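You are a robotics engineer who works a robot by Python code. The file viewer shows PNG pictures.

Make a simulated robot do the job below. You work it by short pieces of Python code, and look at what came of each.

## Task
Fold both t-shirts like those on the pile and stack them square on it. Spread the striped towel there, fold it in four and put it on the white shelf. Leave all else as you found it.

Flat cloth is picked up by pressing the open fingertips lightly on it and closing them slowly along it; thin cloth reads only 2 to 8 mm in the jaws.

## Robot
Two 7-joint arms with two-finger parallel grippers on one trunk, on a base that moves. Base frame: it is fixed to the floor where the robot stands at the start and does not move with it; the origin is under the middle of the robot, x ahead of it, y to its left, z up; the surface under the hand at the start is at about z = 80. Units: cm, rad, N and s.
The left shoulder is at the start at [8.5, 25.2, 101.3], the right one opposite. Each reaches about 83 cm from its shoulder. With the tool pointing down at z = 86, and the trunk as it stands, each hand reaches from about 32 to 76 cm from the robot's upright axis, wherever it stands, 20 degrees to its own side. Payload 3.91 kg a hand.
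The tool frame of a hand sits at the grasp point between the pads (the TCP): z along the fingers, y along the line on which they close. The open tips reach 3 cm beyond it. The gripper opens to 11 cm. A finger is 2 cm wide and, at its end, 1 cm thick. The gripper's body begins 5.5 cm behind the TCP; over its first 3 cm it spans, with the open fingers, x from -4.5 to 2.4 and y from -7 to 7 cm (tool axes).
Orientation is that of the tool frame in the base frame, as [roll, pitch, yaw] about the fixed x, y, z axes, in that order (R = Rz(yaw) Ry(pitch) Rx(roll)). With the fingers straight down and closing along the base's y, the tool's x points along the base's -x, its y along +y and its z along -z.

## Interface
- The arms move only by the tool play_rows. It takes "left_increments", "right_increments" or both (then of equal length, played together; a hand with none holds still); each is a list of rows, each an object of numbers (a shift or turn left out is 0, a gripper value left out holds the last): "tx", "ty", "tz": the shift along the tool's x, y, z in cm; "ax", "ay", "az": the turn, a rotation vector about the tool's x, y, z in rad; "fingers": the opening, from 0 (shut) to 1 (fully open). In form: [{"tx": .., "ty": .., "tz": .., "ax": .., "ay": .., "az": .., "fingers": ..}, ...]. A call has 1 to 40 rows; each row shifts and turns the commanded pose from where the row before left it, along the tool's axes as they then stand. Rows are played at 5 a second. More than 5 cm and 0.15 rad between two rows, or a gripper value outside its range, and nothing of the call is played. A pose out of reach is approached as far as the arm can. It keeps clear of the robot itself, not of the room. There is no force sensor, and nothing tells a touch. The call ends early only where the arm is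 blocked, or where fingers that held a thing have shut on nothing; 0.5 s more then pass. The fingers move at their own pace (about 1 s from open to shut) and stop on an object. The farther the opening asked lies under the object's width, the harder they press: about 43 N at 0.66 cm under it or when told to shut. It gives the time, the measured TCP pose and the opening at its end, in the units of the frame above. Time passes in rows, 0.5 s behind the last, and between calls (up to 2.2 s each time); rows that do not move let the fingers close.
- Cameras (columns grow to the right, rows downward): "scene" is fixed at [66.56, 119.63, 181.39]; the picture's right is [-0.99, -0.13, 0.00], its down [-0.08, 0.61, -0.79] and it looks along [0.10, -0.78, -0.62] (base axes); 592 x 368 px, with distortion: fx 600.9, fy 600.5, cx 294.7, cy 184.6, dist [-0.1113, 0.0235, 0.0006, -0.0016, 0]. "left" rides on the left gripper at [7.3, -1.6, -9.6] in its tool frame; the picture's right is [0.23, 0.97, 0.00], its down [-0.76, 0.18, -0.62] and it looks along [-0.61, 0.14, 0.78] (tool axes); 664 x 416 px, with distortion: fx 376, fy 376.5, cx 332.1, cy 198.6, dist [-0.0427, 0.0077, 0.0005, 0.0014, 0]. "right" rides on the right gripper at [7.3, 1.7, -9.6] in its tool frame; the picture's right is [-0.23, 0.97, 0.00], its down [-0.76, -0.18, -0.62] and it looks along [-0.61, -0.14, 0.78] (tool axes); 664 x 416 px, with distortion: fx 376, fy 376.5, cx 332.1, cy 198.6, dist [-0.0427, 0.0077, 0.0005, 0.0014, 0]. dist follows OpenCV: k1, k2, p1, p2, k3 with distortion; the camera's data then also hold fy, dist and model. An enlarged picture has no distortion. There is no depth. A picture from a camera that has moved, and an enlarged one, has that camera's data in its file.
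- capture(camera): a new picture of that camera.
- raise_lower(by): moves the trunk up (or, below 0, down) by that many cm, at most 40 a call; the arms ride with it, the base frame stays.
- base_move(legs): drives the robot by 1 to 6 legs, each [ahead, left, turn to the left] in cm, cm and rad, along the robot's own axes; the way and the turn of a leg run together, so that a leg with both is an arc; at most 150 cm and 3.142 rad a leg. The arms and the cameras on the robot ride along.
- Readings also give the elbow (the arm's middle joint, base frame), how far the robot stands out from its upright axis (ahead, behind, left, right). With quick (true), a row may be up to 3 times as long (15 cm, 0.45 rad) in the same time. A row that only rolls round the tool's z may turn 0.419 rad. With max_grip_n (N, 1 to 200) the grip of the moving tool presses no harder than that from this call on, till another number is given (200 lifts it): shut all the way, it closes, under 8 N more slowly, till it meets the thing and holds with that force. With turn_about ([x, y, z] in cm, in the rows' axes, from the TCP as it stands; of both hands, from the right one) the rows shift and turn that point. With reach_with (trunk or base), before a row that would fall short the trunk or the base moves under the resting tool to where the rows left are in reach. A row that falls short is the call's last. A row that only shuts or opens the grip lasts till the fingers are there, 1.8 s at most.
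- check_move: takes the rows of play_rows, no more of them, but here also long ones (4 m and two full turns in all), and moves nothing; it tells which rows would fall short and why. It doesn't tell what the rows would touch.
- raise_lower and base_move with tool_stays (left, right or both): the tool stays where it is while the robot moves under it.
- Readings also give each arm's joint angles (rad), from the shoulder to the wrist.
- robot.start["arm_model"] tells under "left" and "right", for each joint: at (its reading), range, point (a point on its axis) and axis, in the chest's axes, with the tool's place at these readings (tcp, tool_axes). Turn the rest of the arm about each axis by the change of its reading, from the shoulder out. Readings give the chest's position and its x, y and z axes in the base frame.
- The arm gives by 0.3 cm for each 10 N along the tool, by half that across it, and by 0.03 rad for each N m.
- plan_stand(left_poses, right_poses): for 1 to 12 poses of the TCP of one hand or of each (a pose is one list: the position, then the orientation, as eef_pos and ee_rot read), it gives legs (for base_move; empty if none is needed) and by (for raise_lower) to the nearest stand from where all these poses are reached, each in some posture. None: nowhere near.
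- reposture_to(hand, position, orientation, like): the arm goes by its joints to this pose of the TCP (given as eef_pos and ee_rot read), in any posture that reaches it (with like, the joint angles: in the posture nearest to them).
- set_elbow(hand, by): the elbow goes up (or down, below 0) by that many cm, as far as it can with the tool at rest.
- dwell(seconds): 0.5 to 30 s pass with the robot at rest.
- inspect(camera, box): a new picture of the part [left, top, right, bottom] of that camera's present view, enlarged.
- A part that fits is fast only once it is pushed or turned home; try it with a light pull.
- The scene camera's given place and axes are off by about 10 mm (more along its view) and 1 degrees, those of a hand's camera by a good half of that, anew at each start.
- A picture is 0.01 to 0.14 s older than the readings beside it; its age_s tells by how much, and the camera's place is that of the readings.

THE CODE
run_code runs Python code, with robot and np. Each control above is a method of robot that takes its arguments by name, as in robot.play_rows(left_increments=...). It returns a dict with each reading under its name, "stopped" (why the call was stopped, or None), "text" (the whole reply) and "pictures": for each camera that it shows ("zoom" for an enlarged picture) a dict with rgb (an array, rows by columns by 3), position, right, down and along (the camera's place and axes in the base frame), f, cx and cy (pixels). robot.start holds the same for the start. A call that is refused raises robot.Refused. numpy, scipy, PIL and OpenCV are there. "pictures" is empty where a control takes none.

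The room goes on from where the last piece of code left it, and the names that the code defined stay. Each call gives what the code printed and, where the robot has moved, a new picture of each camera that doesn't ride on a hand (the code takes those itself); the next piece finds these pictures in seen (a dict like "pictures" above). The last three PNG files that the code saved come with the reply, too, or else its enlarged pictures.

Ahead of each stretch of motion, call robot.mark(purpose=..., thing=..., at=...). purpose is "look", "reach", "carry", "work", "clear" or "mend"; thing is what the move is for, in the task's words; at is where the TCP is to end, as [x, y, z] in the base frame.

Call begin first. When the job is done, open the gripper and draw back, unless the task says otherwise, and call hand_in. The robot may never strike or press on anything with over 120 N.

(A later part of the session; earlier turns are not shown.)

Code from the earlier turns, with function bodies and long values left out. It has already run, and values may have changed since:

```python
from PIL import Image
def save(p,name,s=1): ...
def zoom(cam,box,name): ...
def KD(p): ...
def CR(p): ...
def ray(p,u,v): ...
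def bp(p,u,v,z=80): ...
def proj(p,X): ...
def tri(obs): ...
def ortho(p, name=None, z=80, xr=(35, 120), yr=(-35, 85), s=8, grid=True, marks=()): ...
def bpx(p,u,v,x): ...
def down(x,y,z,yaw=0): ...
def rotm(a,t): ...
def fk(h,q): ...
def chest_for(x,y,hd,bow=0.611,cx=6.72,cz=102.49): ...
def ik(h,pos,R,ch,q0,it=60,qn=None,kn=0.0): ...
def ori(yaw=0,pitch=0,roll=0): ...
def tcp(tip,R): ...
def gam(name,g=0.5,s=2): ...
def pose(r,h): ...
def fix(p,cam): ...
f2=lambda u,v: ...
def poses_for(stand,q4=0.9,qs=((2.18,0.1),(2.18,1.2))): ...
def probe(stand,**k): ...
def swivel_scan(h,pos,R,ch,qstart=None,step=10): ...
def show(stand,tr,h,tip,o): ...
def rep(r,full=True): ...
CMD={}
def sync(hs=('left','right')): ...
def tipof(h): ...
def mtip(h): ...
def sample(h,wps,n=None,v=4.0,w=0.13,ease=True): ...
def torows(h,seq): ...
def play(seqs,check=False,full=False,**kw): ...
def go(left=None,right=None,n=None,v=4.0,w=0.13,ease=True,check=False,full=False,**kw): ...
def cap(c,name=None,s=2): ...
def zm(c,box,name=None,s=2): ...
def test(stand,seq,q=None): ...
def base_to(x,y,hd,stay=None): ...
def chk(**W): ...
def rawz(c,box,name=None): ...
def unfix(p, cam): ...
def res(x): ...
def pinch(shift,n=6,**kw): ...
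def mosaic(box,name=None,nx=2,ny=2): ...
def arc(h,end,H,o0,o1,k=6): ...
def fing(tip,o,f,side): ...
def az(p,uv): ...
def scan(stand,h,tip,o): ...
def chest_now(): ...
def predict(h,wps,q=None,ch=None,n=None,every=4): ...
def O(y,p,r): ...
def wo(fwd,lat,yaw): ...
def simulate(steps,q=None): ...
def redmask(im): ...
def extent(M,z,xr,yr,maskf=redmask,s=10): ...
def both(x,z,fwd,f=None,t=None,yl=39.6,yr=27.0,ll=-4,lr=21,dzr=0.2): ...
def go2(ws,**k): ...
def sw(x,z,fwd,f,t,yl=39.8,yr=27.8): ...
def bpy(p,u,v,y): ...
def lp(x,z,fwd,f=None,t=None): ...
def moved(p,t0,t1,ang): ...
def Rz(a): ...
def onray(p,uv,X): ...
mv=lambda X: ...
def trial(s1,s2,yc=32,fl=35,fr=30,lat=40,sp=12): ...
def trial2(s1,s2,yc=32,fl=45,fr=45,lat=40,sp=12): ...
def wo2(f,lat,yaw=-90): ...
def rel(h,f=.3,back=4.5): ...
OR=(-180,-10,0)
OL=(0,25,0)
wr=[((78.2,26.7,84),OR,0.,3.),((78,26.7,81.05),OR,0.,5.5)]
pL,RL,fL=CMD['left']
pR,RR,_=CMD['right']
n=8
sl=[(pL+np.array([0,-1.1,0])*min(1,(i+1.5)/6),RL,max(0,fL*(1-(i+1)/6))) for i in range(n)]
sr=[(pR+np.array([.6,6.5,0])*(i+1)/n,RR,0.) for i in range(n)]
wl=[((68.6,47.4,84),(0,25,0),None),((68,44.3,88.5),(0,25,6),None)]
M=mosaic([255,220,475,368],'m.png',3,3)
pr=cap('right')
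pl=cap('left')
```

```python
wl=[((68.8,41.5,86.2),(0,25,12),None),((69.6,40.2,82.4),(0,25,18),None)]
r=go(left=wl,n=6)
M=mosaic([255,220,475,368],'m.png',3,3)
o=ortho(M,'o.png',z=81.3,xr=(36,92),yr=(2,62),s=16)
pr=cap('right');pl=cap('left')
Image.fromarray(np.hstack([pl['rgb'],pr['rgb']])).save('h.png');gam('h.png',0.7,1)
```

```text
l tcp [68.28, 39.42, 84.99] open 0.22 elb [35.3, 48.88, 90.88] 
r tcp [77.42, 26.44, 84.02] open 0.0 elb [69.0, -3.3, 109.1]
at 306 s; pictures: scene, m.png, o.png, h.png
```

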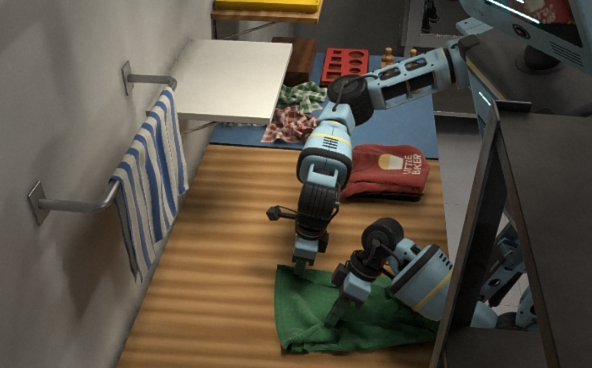

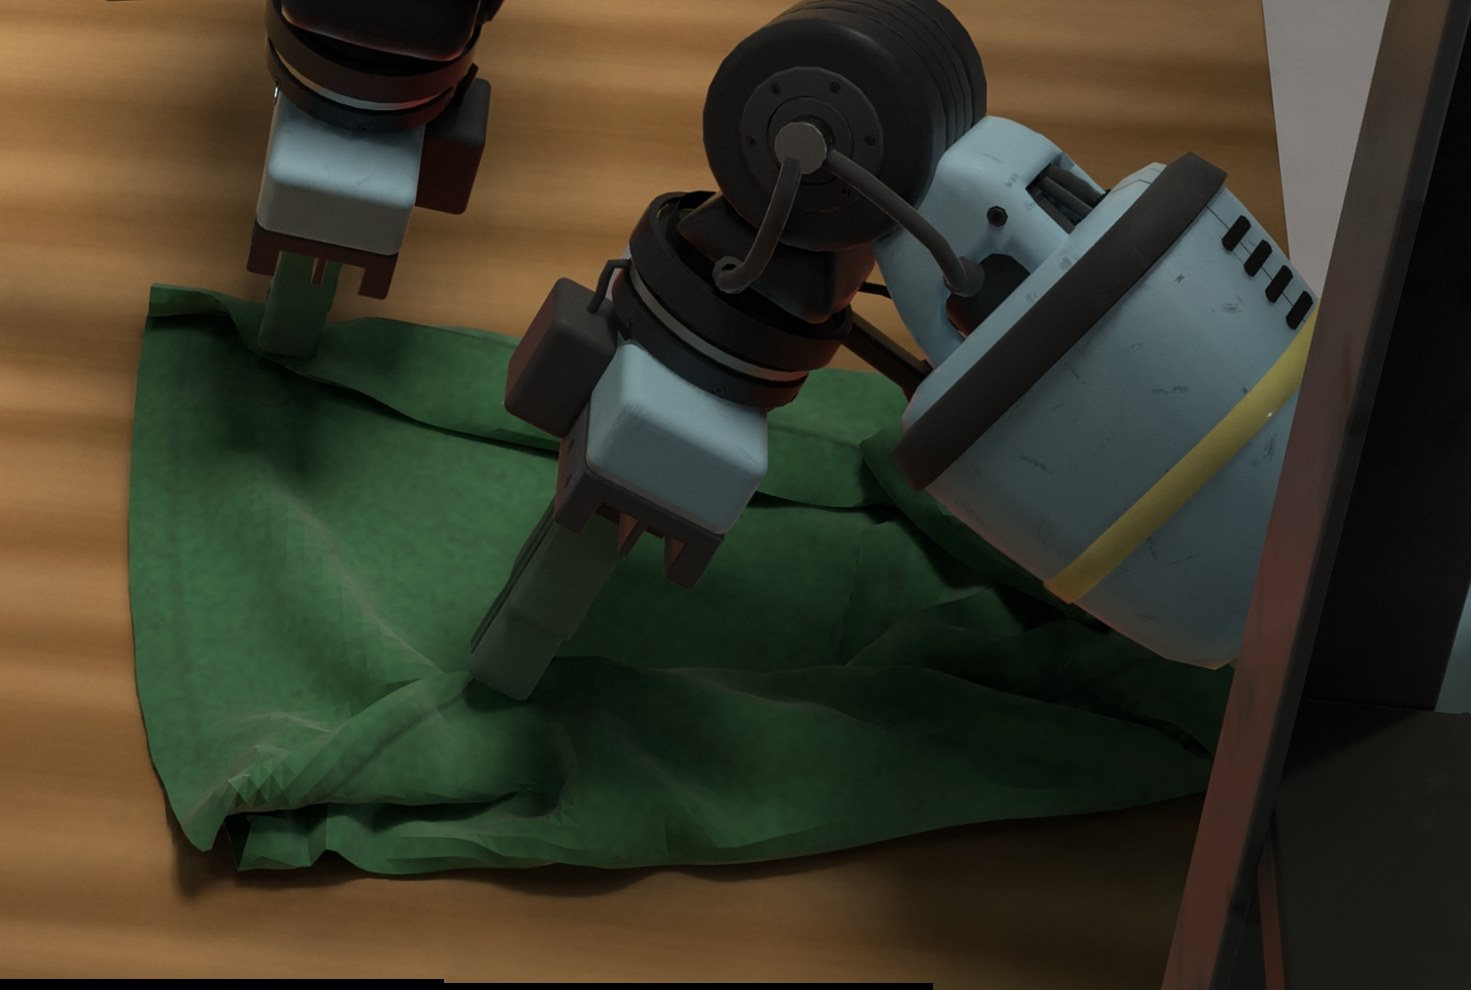

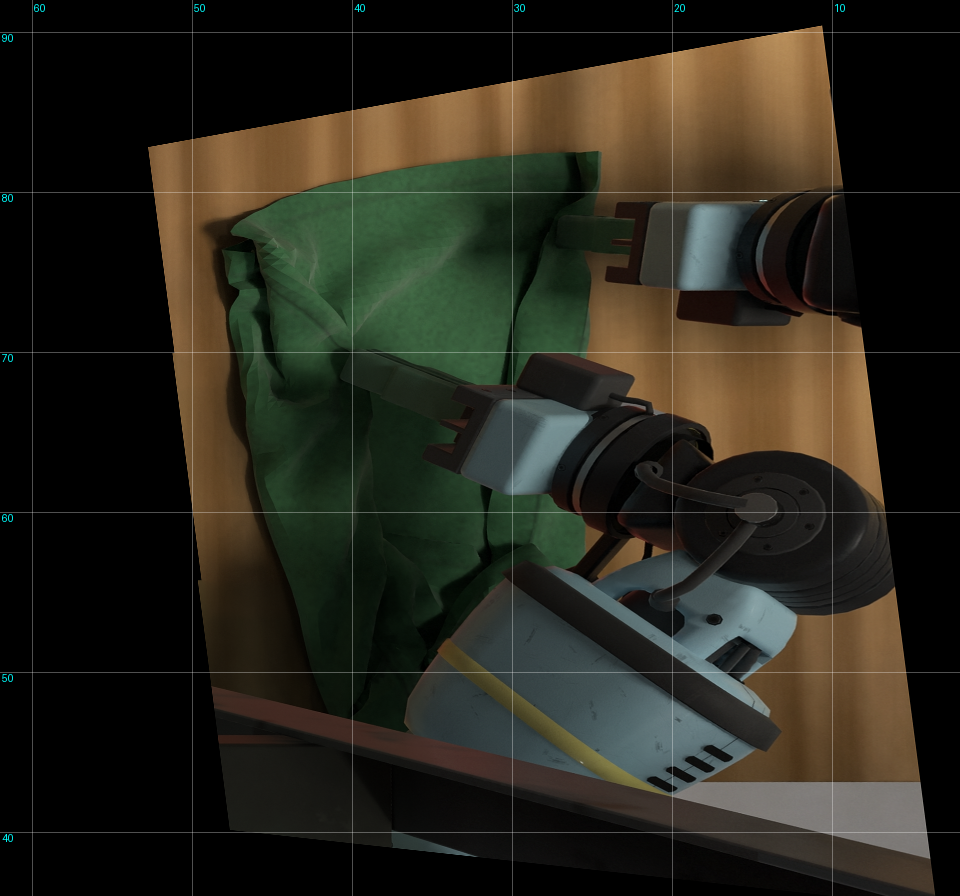

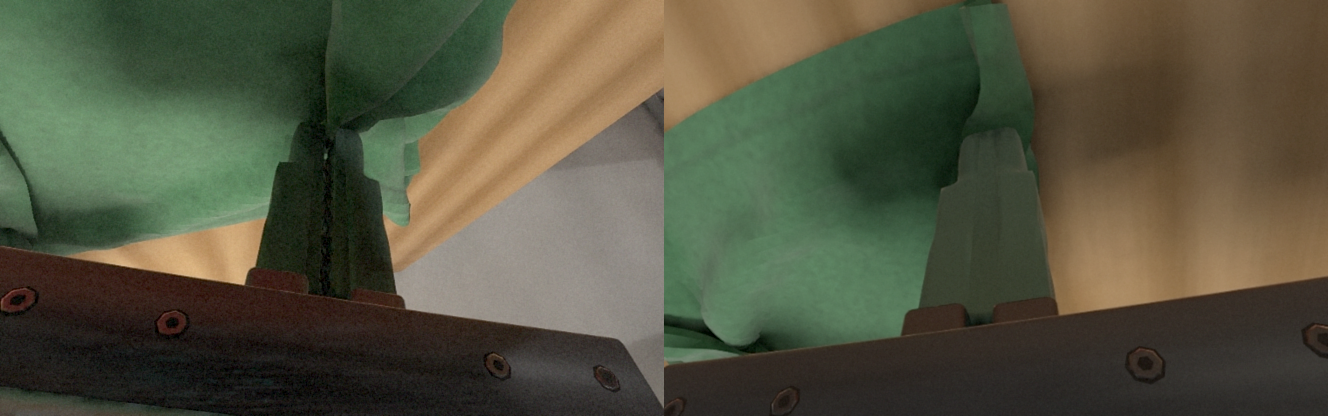

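```python
R=ori(0,25,18);a=np.array([69.6,39.6,82.1])
wl=[(a+np.array([0,-.8,0]),R,.2,3.),(a+np.array([0,-.9,4]),(0,25,12),.26,5.5),((76,45.5,87),(-15,22,0),.26,10.)]
wr=[((78,26.4,81.2),OR,0.,1.),((78,26.6,84),OR,.1,4.),((79.5,27.2,85),(-180,-10,0),.24,10.)]
robot.mark(purpose='reach',thing='green t-shirt, hem corners',at=[75,45.8,89.8])
r=go(left=wl,right=wr,n=12)
M=mosaic([255,220,475,368],'m.png',3,3)
pr=cap('right','pr.png');gam('pr.png',.7,1)
pl=cap('left','pl.png');gam('pl.png',.7,1)
```

```text
l tcp [74.95, 45.84, 89.8] open 2.71 elb [40.11, 51.99, 95.12] 
r tcp [78.98, 27.17, 87.96] open 2.66 elb [69.5, -2.79, 111.1]
at 309 s; pictures: scene, m.png, pr.png, pl.png
```

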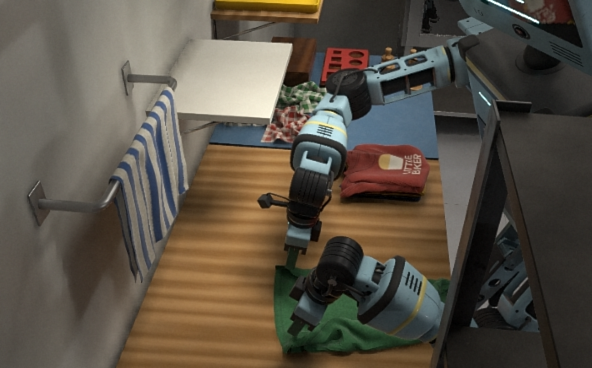

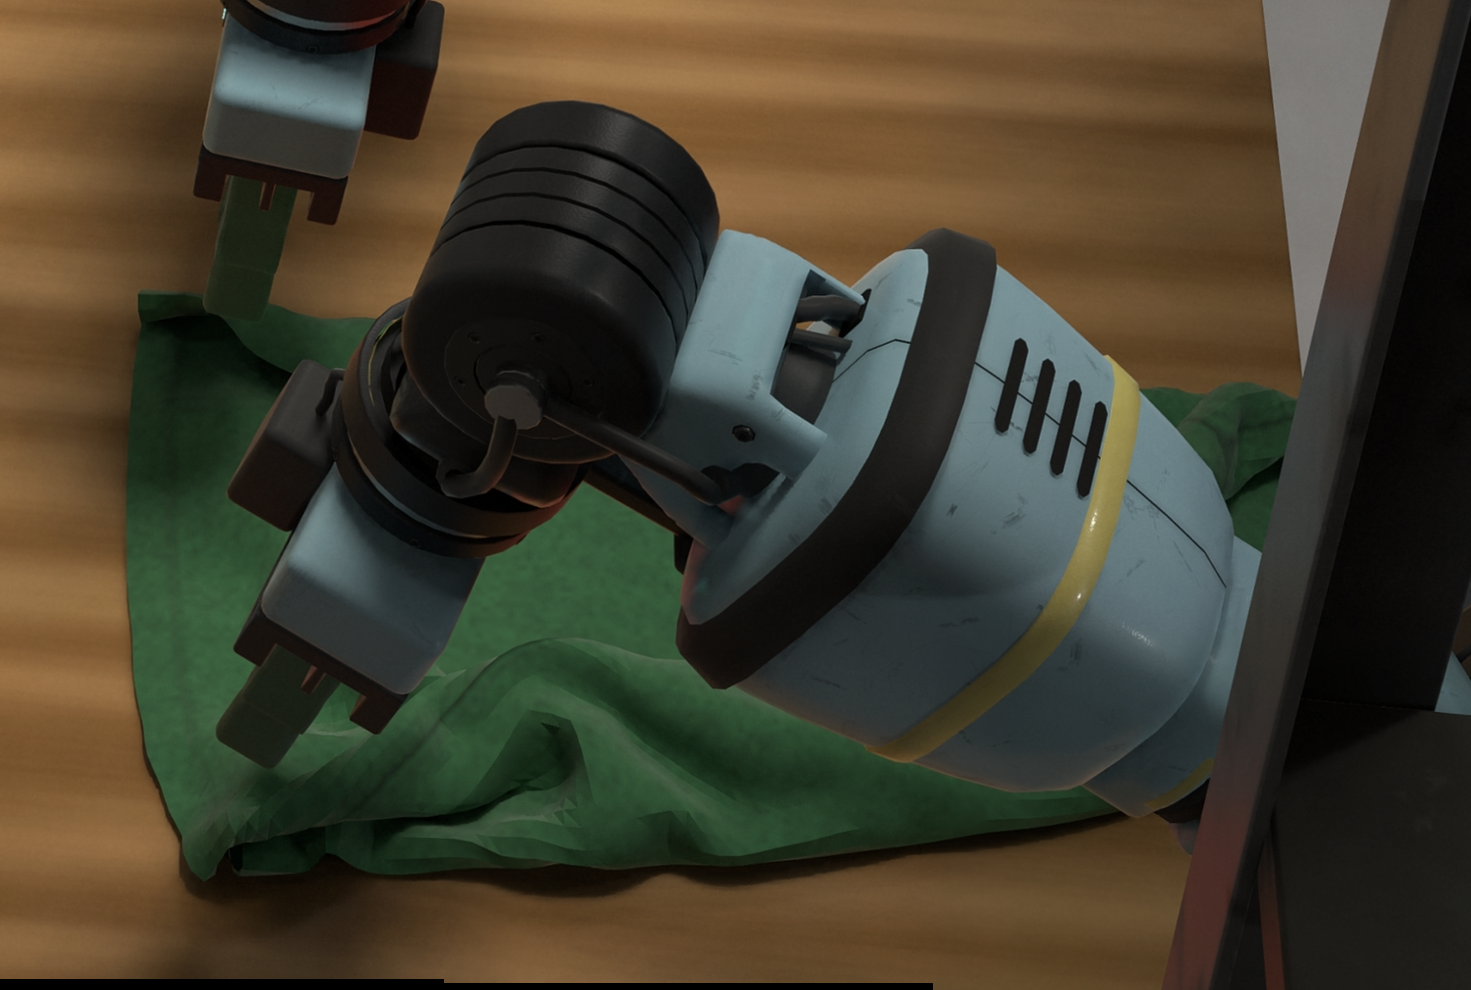

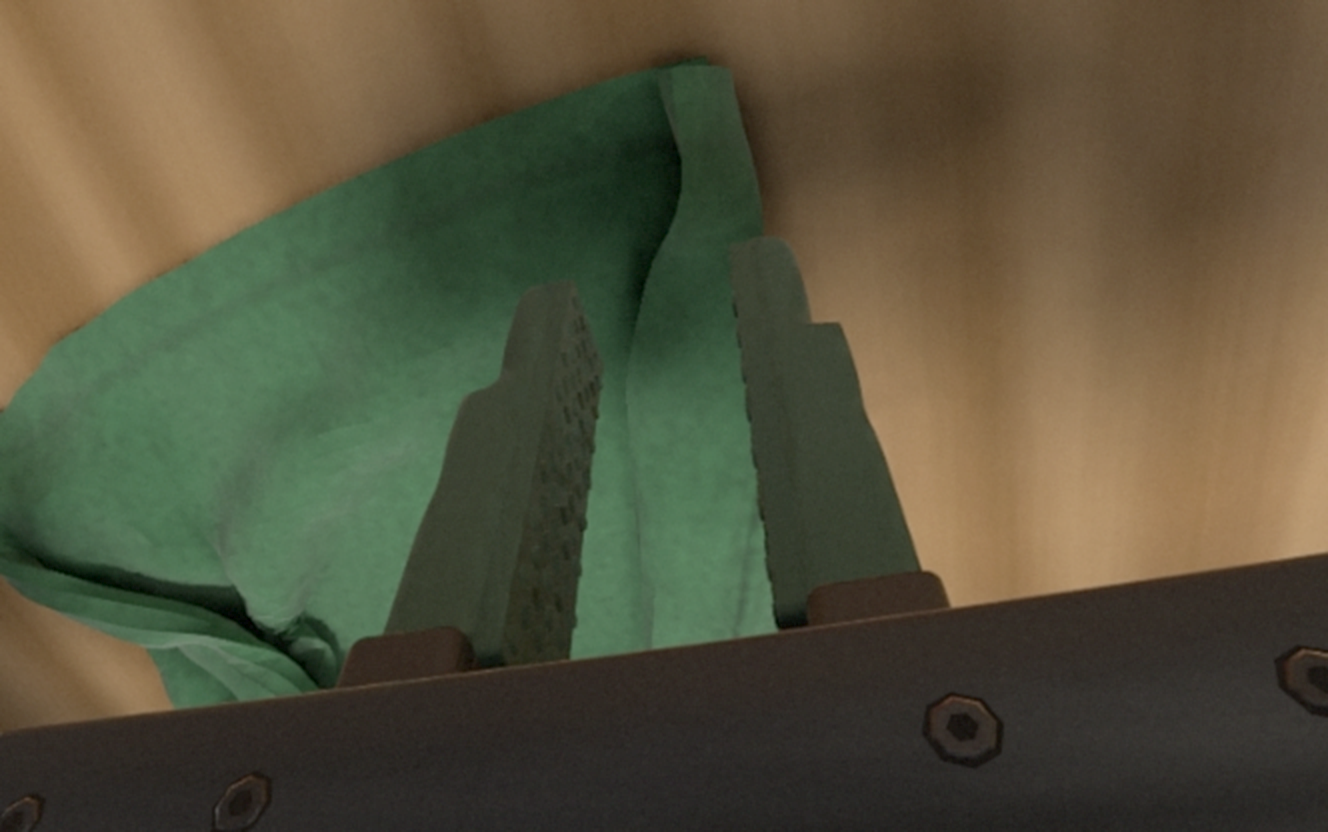

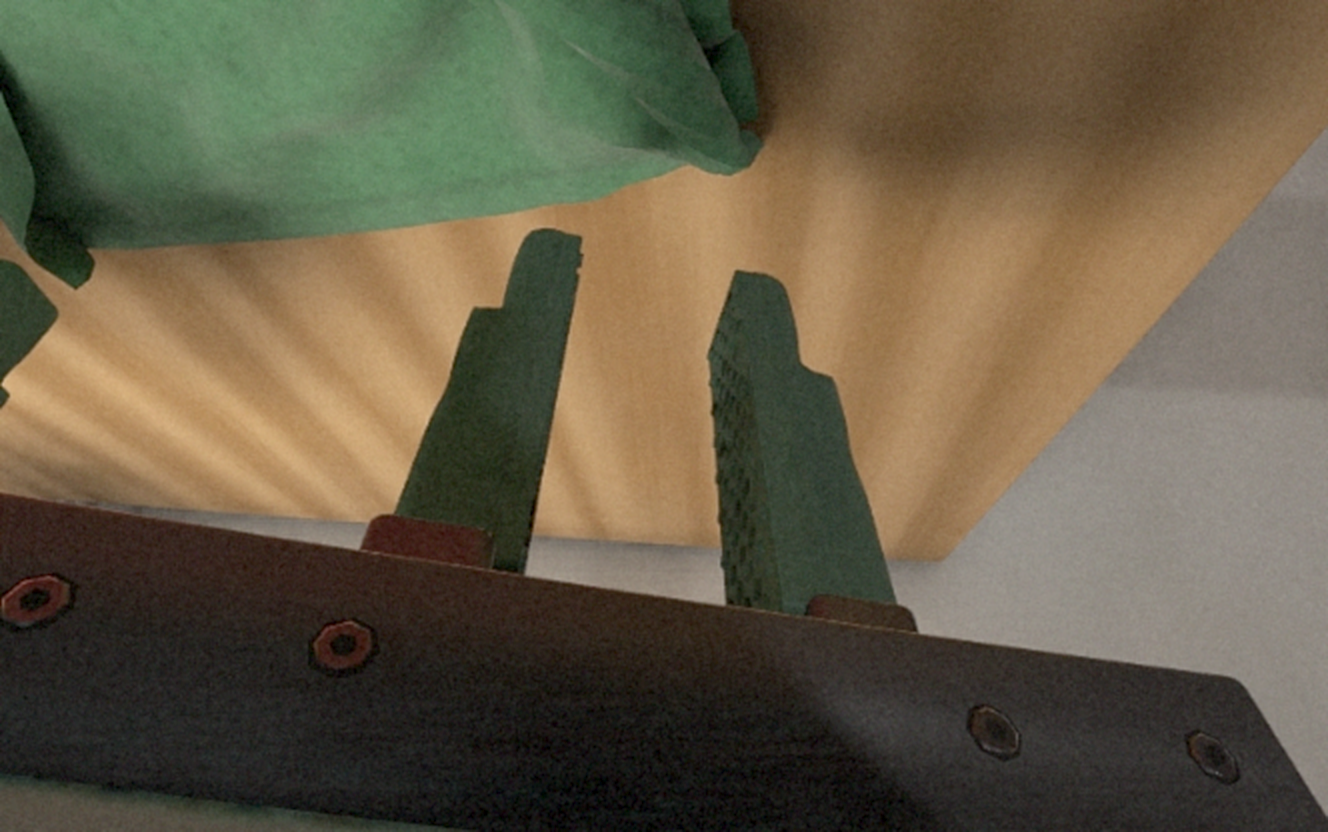

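```python
print('L corner',tri([(M,205,880),(pl,*f2(755,160))]),tri([(M,195,865),(pl,*f2(735,174))]))
print('front lobe',tri([(M,240,875),(pl,*f2(757,118))]))
print('R tip',tri([(M,141,320),(pr,*f2(660,75))]),tri([(M,139,293),(pr,*f2(731,68))]))
print(tri([(pl,*f2(78,287)),(M,139,293)]),tri([(pl,*f2(93,262)),(M,141,320)]))
a=ortho(pr,'a.png',z=81.6,xr=(66,88),yr=(20,52),s=26)
b=ortho(pl,'b.png',z=81.6,xr=(66,88),yr=(30,54),s=26)
Image.fromarray(np.hstack([np.array(Image.open('b.png')),np.array(Image.open('a.png'))])).save('h.png');gam('h.png',.7,1)
```

```text
L corner (array([77.72, 47.8 , 80.85]), [0.5106772234669771, 0.510677223466999]) (array([78.08, 47.35, 80.97]), [0.5417108066747436, 0.541710806674732])
front lobe (array([76.6 , 47.65, 80.82]), [0.3370795819070428, 0.33707958190706083])
R tip (array([82.76, 26.4 , 81.4 ]), [0.10388117515148246, 0.10388117515149778]) (array([82.8 , 25.02, 81.35]), [0.13513933993494454, 0.13513933993496033])
(array([82.63, 26.14, 82.8 ]), [0.2328999852648578, 0.23289998526484423]) (array([82.51, 26.36, 81.81]), [0.3088651631304114, 0.30886516313041645])
at 309 s; pictures: a.png, b.png, h.png
```

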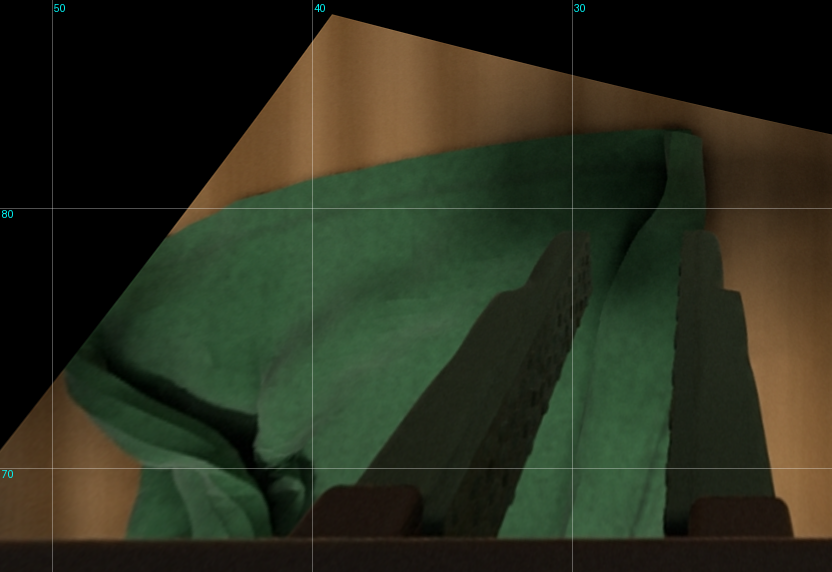

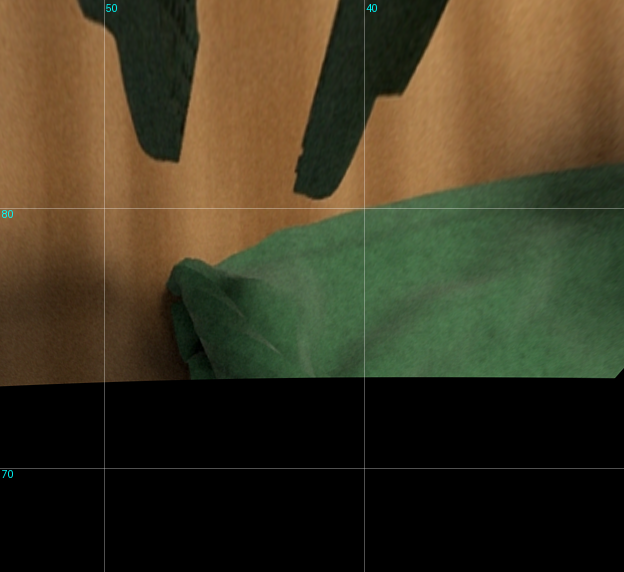

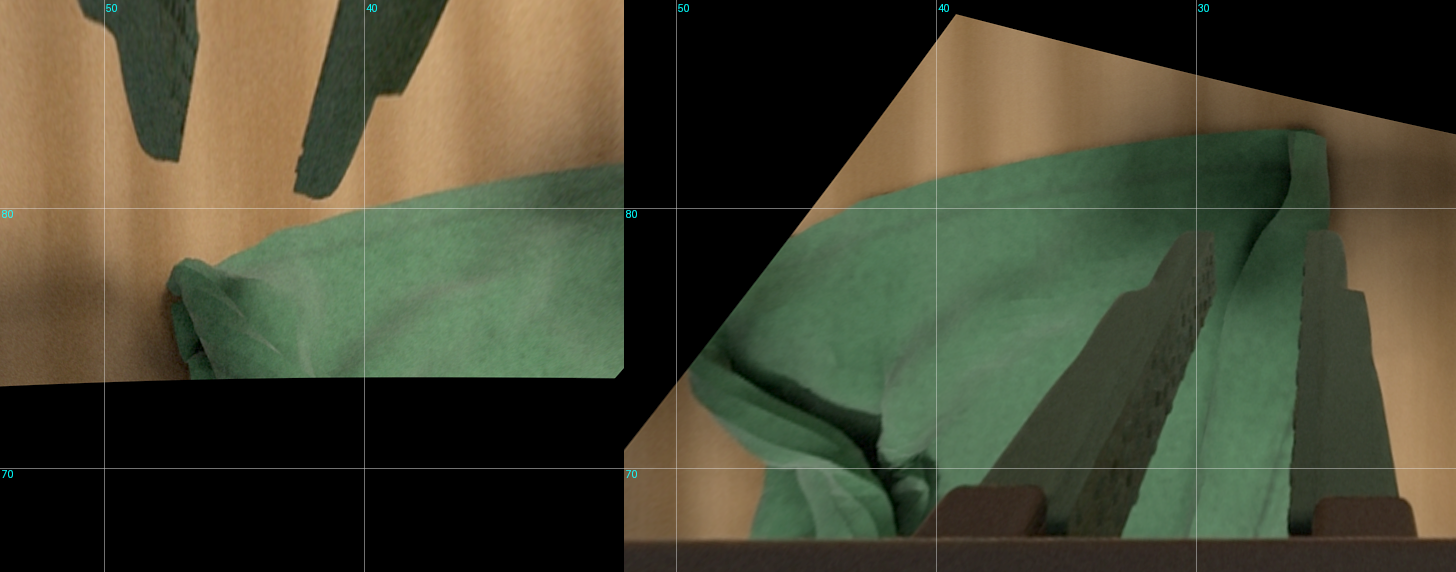

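```python
OR=(-180,-10,0)
robot.mark(purpose='reach',thing='green t-shirt, right hem corner',at=[80.3,25.9,84])
r=go(right=[((80.8,25.9,83.3),OR,.26),((80.8,25.9,80.95),OR,.26)],left=[((72.5,49.5,88),(-10,24,0),.26)],n=6)
r=pinch({'right':[0,0,0]},n=4)
assert r['right_opening']>0.1
wr=[((80.8,27,83.8),(-180,-10,3),None),((80.6,31,84.8),(-178,-10,8),None),((80.3,34.4,82.3),(-176,-10,14),None)]
predict('right',wr,n=9,every=9)
robot.mark(purpose='work',thing='green t-shirt, fold the right hem corner in',at=[79.8,35.1,85.2])
r=go(right=wr,n=9)
M=mosaic([255,220,475,368],'m.png',3,3)
pr=cap('right','pr.png');gam('pr.png',.7,1)
o=ortho(M,'o.png',z=81.3,xr=(36,92),yr=(2,62),s=16)
```

```text
l tcp [71.25, 49.77, 90.82] open 2.71 elb [36.31, 54.3, 94.1] 
r tcp [80.18, 25.93, 83.97] open 2.97 elb [69.0, -3.19, 109.2] 
  dev right [-0.1   0.03  0.07]
l tcp [71.26, 49.75, 90.78] open 2.71 elb [36.31, 54.3, 94.1] 
r tcp [80.17, 25.94, 84.01] open 0.33 elb [69.0, -3.19, 109.2] 
  dev right [-0.11  0.04  0.11]
r 8 tip [80. 34. 82.] elb [ 60.  14. 111.] wr [ 76.  39. 103.] q [ 1.61 -0.38 -1.57  0.38 -2.06  1.47  1.06] ERR 0.5
NOT PLAYED: right hand would fall short: row 9 (row 9: the arm would meet the robot's body; short by 0.9 cm and 0.017 rad; the last pose is in reach with the trunk moved by -15.0 cm; with reach_with the robot looks for a place from which the rows are in reach)
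Traceback (most recent call last):
  File "code146", line 9, in <module>
    r=go(right=wr,n=9)
  File "code16", line 60, in go
    print('NOT PLAYED:',t);raise RuntimeError('reach')
                           ^^^^^^^^^^^^^^^^^^^^^^^^^^^
RuntimeError: reach
at 318 s; pictures: scene
```

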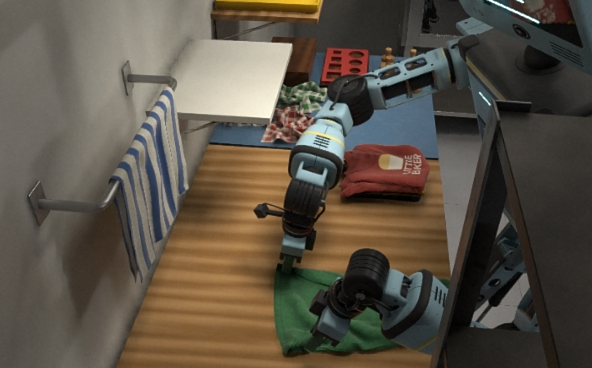

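```python
wr=[((80.8,27,83.8),(-180,-12,0),None),((80.6,31,84.8),(-178,-14,3),None),((80.3,34.4,82.2),(-176,-15,6),None)]
predict('right',wr,n=9,every=9)
robot.mark(purpose='work',thing='green t-shirt, fold the right hem corner in',at=[79.5,34.7,85.1])
r=go(right=wr,n=9)
M=mosaic([255,220,475,368],'m.png',3,3)
pr=cap('right','pr.png');gam('pr.png',.7,1)
o=ortho(M,'o.png',z=81.3,xr=(36,92),yr=(2,62),s=16)
```

```text
r 8 tip [80. 34. 82.] elb [ 65.   8. 110.] wr [ 74.  36. 103.] q [ 1.64 -0.15 -1.65  0.84 -2.04  1.39  1.32] 
l tcp [71.26, 49.77, 90.79] open 2.71 elb [36.31, 54.3, 94.1] 
r tcp [79.41, 34.68, 85.14] open 0.33 elb [64.91, 7.68, 110.3]
at 320 s; pictures: scene, m.png, pr.png, o.png
```

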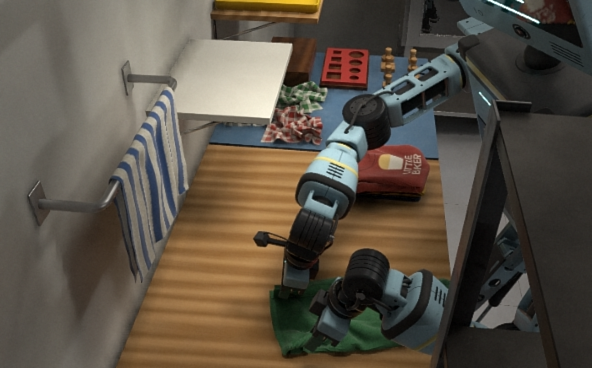

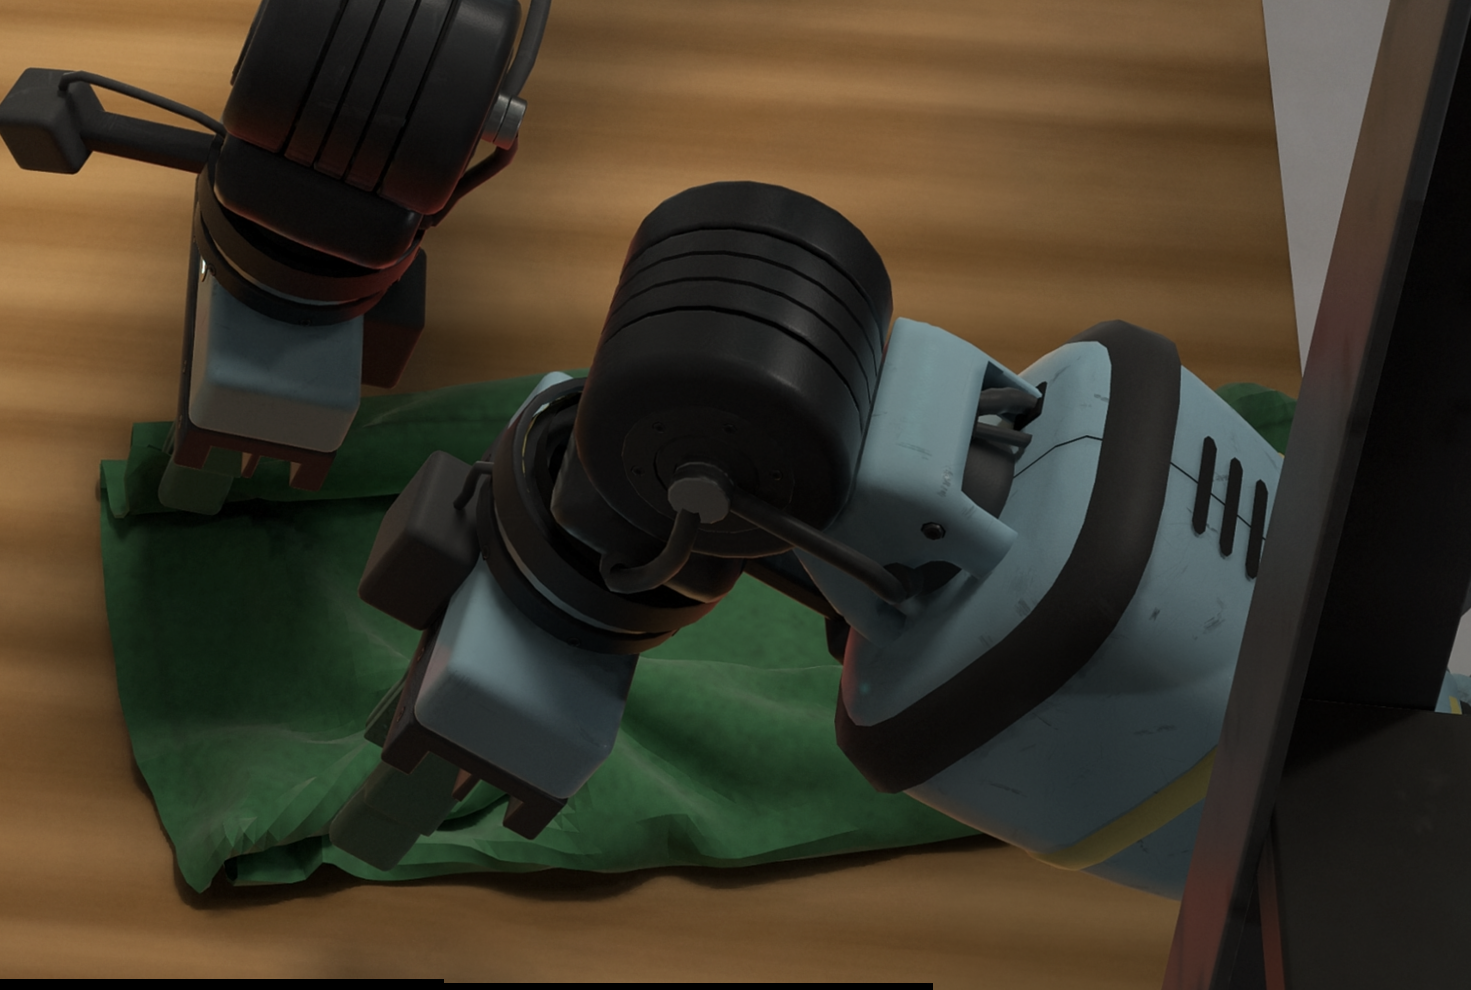

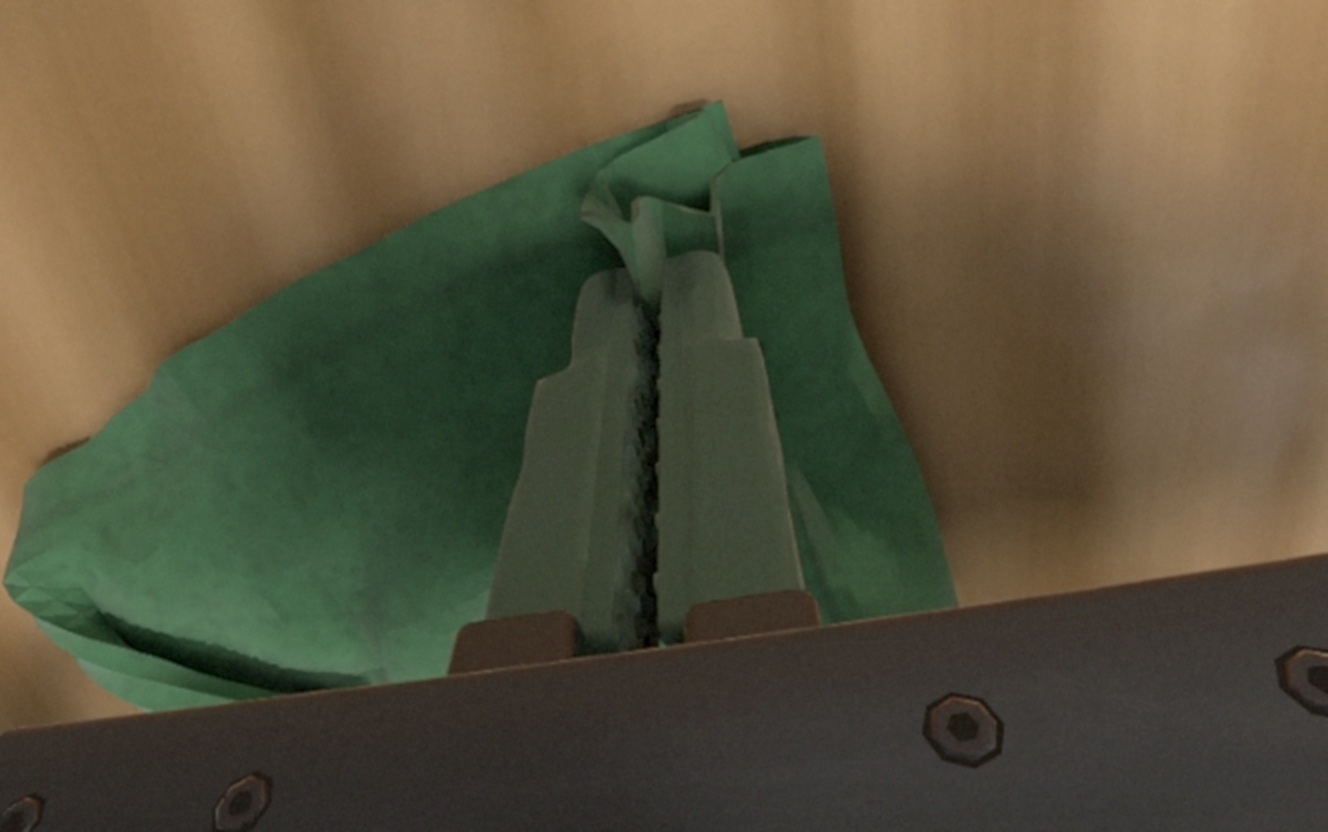

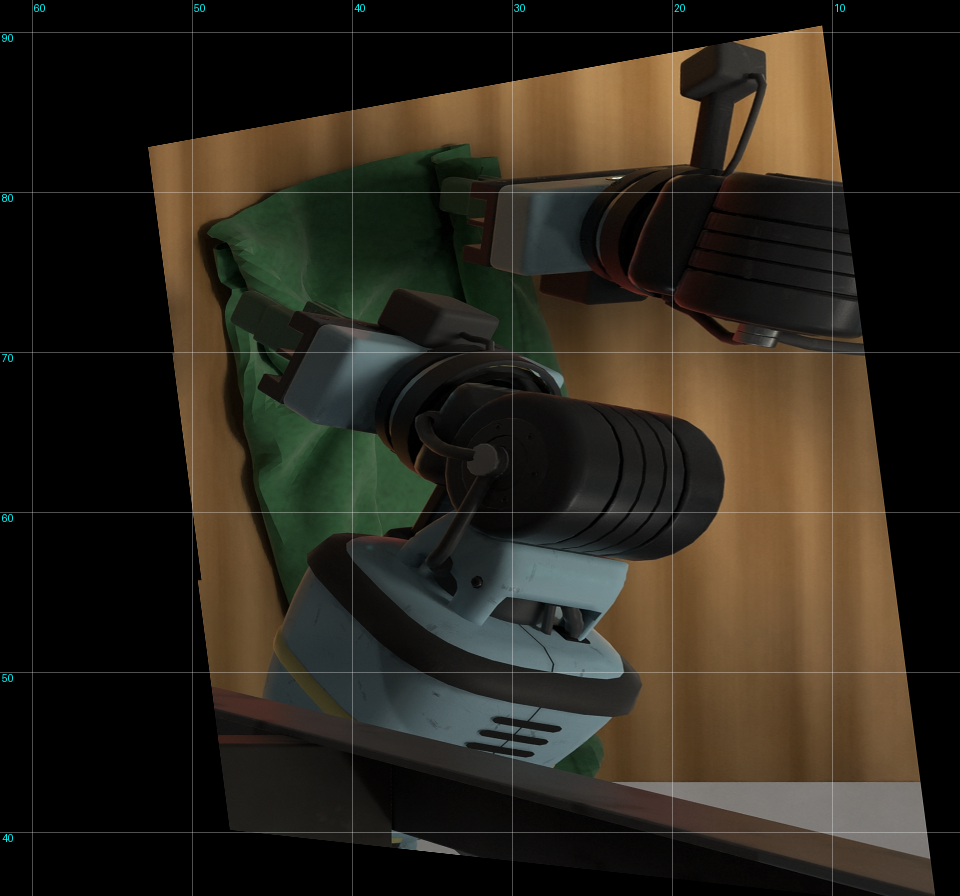

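```python
O1=(-176,-12,3)
wr=[((80.3,34.3,81.35),O1,None,1.5),((80.9,31.6,81.25),O1,None,4.5),((80.9,32.4,81.6),O1,.2,7.5),((81,32.4,85),O1,.26,9.5),((82,30.5,87),wo(8,18,-90),.33,19.)]
wl=[((72.5,49.5,88),(-10,24,0),None,9.5),((78,45.5,87),wo(20,-4,-90),.33,19.)]
predict('right',wr,n=24,every=8);predict('left',wl,n=24,every=12)
robot.mark(purpose='reach',thing='green t-shirt, hem corners',at=[81.6,29.6,89.8])
r=go(left=wl,right=wr,n=24)
M=mosaic([255,220,475,368],'m.png',3,3)
pr=cap('right','pr.png');gam('pr.png',.7,1)
pl=cap('left','pl.png');gam('pl.png',.7,1)
```

```text
r 7 tip [81. 32. 81.] elb [ 67.   4. 110.] wr [ 76.  33. 103.] q [ 1.62 -0.03 -1.62  0.96 -2.02  1.36  1.31] 
r 15 tip [81. 32. 86.] elb [ 69.   0. 112.] wr [ 76.  30. 107.] q [ 1.71  0.11 -1.62  1.21 -1.99  1.29  0.84] 
r 23 tip [82. 30. 87.] elb [ 70.  -5. 113.] wr [ 79.  24. 108.] q [ 1.72  0.28 -1.62  1.32 -1.82  1.09 -0.14] 
l 11 tip [72. 50. 88.] elb [36. 54. 94.] wr [ 64.  51. 108.] q [ 0.89  0.36 -0.37  1.78  0.59 -1.7   0.  ] 
l 23 tip [78. 46. 87.] elb [ 42.  56. 100.] wr [ 70.  47. 108.] q [ 1.18  0.4  -0.78  1.52  0.76 -1.54 -1.17] 
l tcp [77.0, 45.7, 89.83] open 3.61 elb [42.2, 56.4, 100.14] 
r tcp [81.52, 29.63, 89.85] open 3.74 elb [70.48, -5.4, 113.12]
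at 326 s; pictures: scene, m.png, pr.png, pl.png
```

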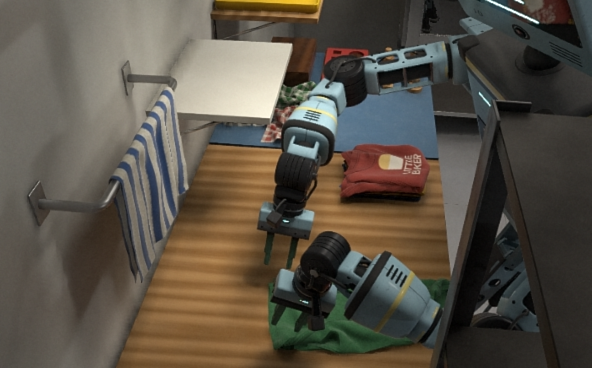

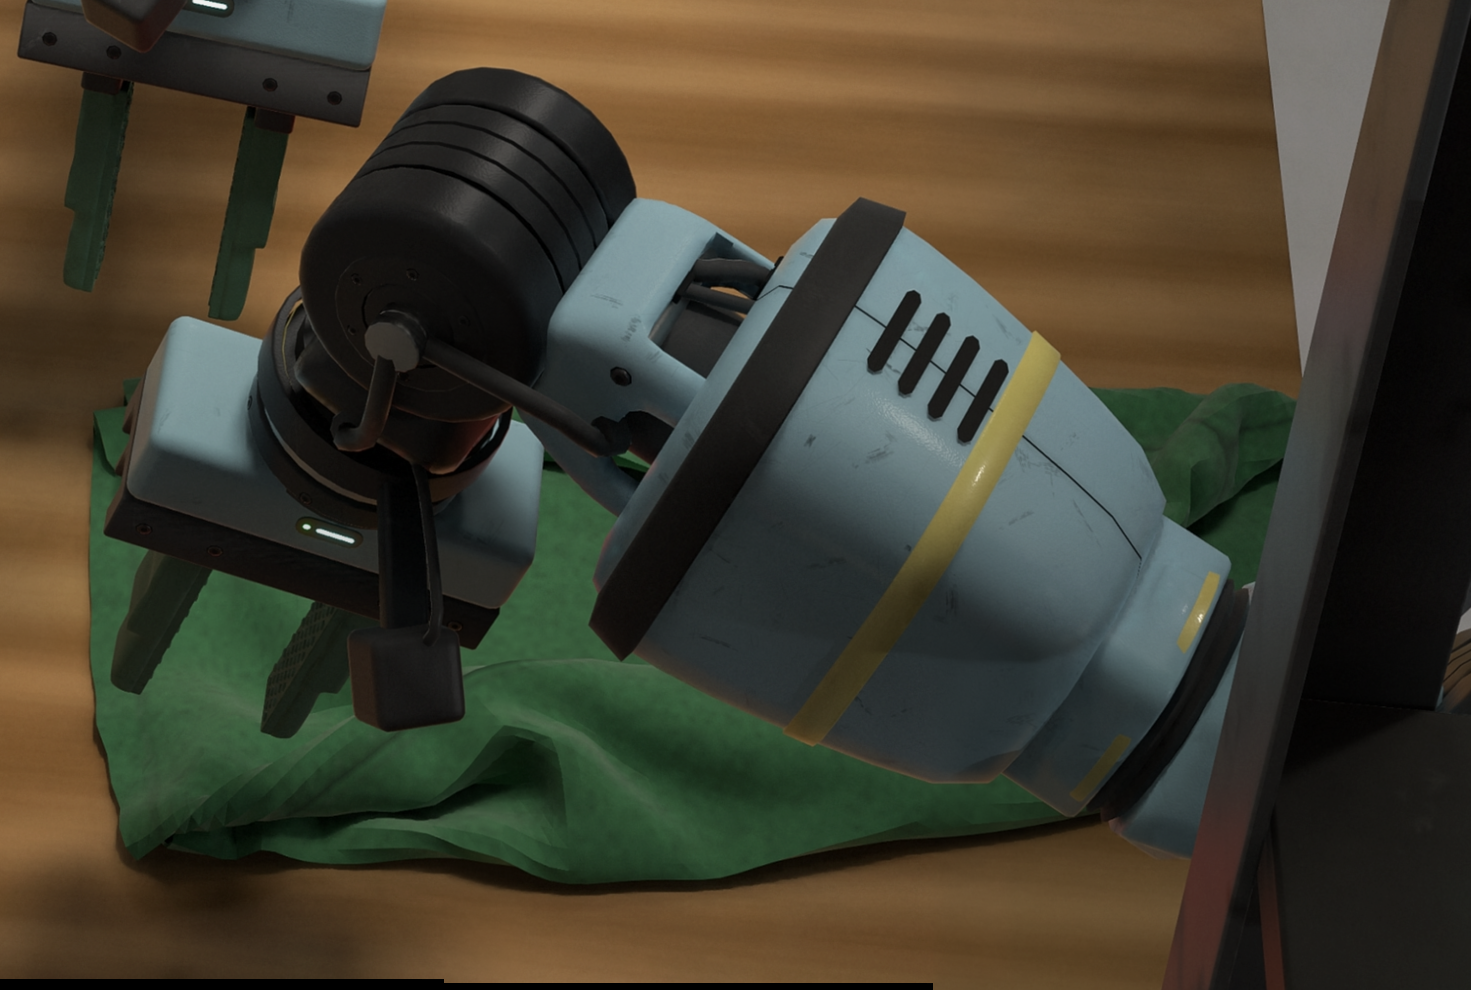

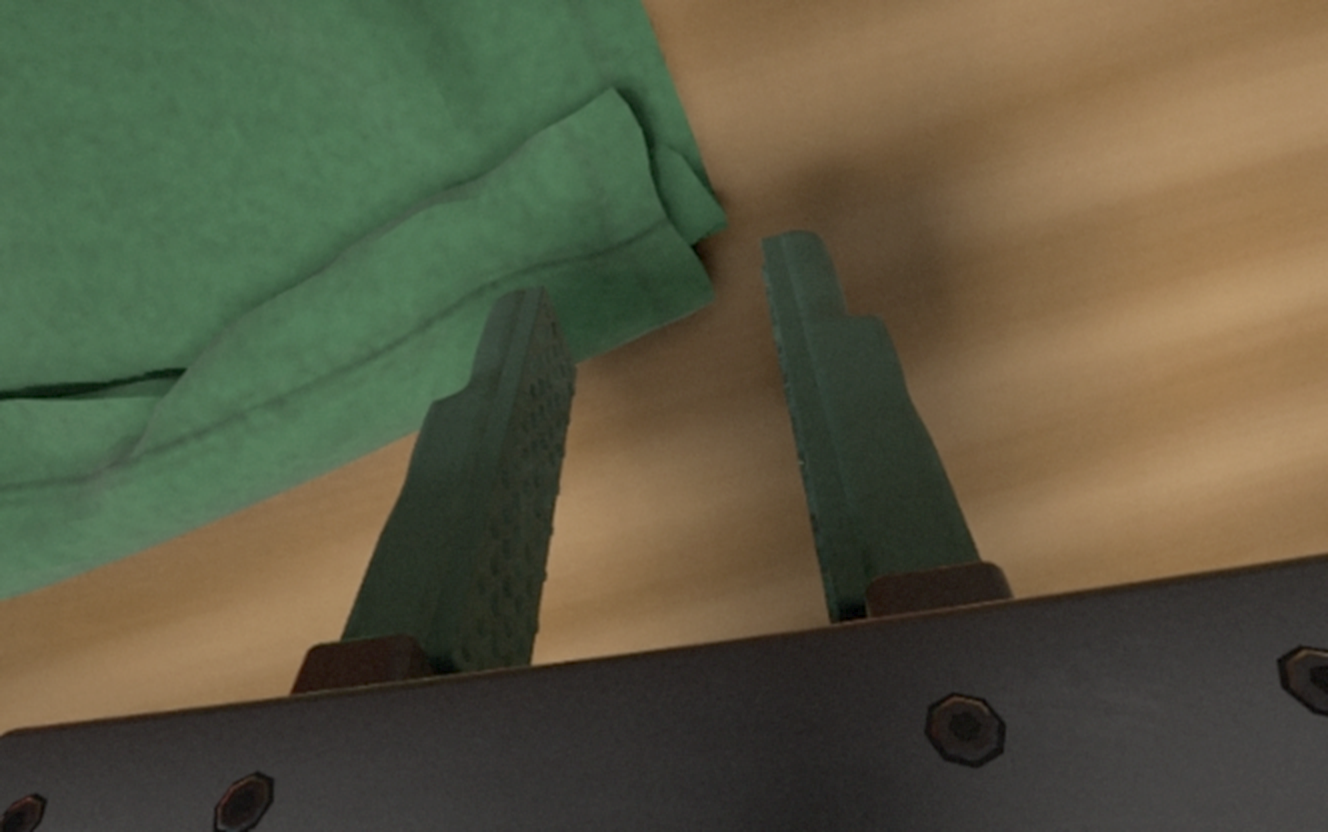

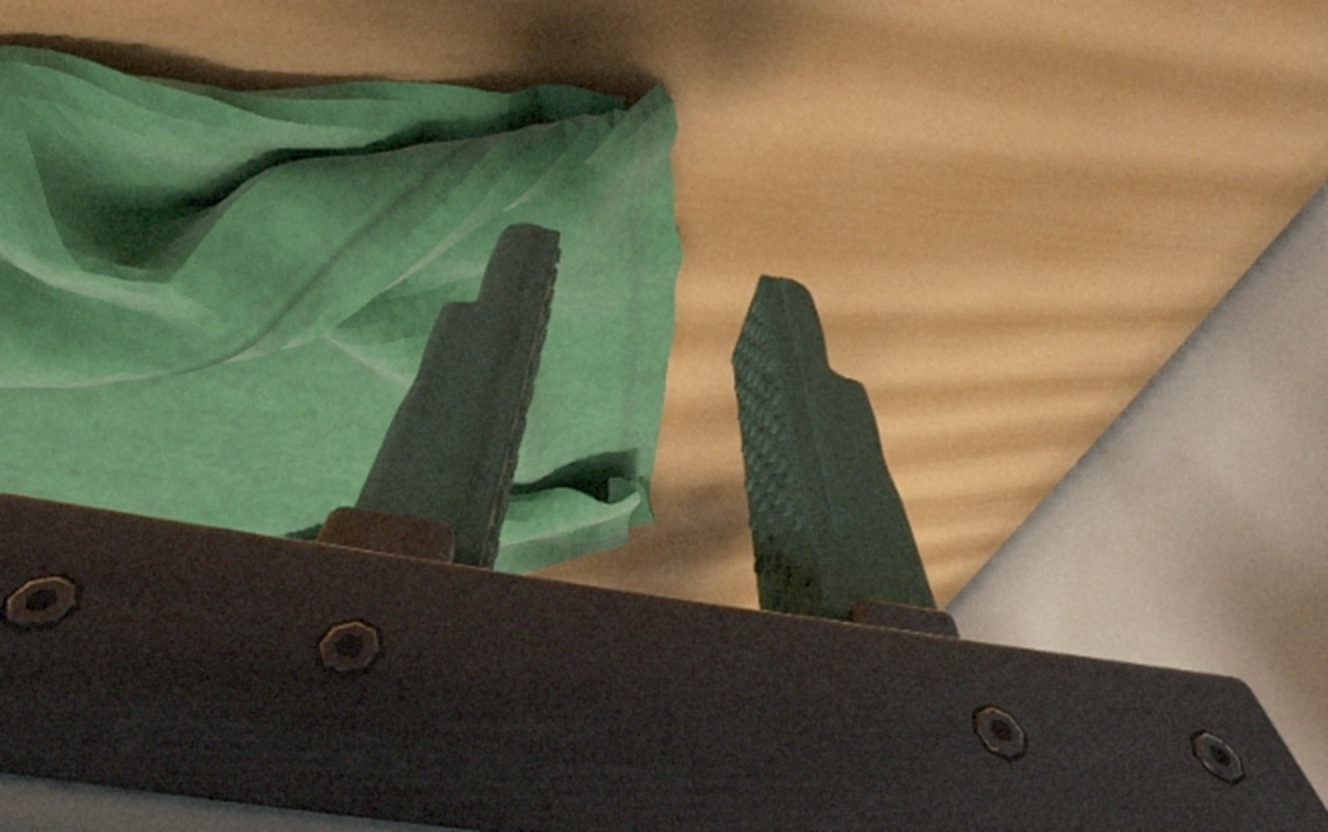

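```python
print('L corner',tri([(M,135,860),(pl,*f2(660,85))]),'front lobe end',tri([(M,168,848),(pl,*f2(626,100))]))
b=ortho(pl,'b.png',z=81.3,xr=(62,88),yr=(26,52),s=30);gam('b.png',.7,1)
a=ortho(pr,'a.png',z=81.1,xr=(62,88),yr=(20,46),s=30);gam('a.png',.7,1)
```

```text
L corner (array([79.91, 47.01, 80.08]), [0.3249256084235708, 0.324925608423581]) front lobe end (array([78.96, 46.69, 80.43]), [0.34696221953234524, 0.3469622195323051])
at 326 s; pictures: b.png, a.png
```

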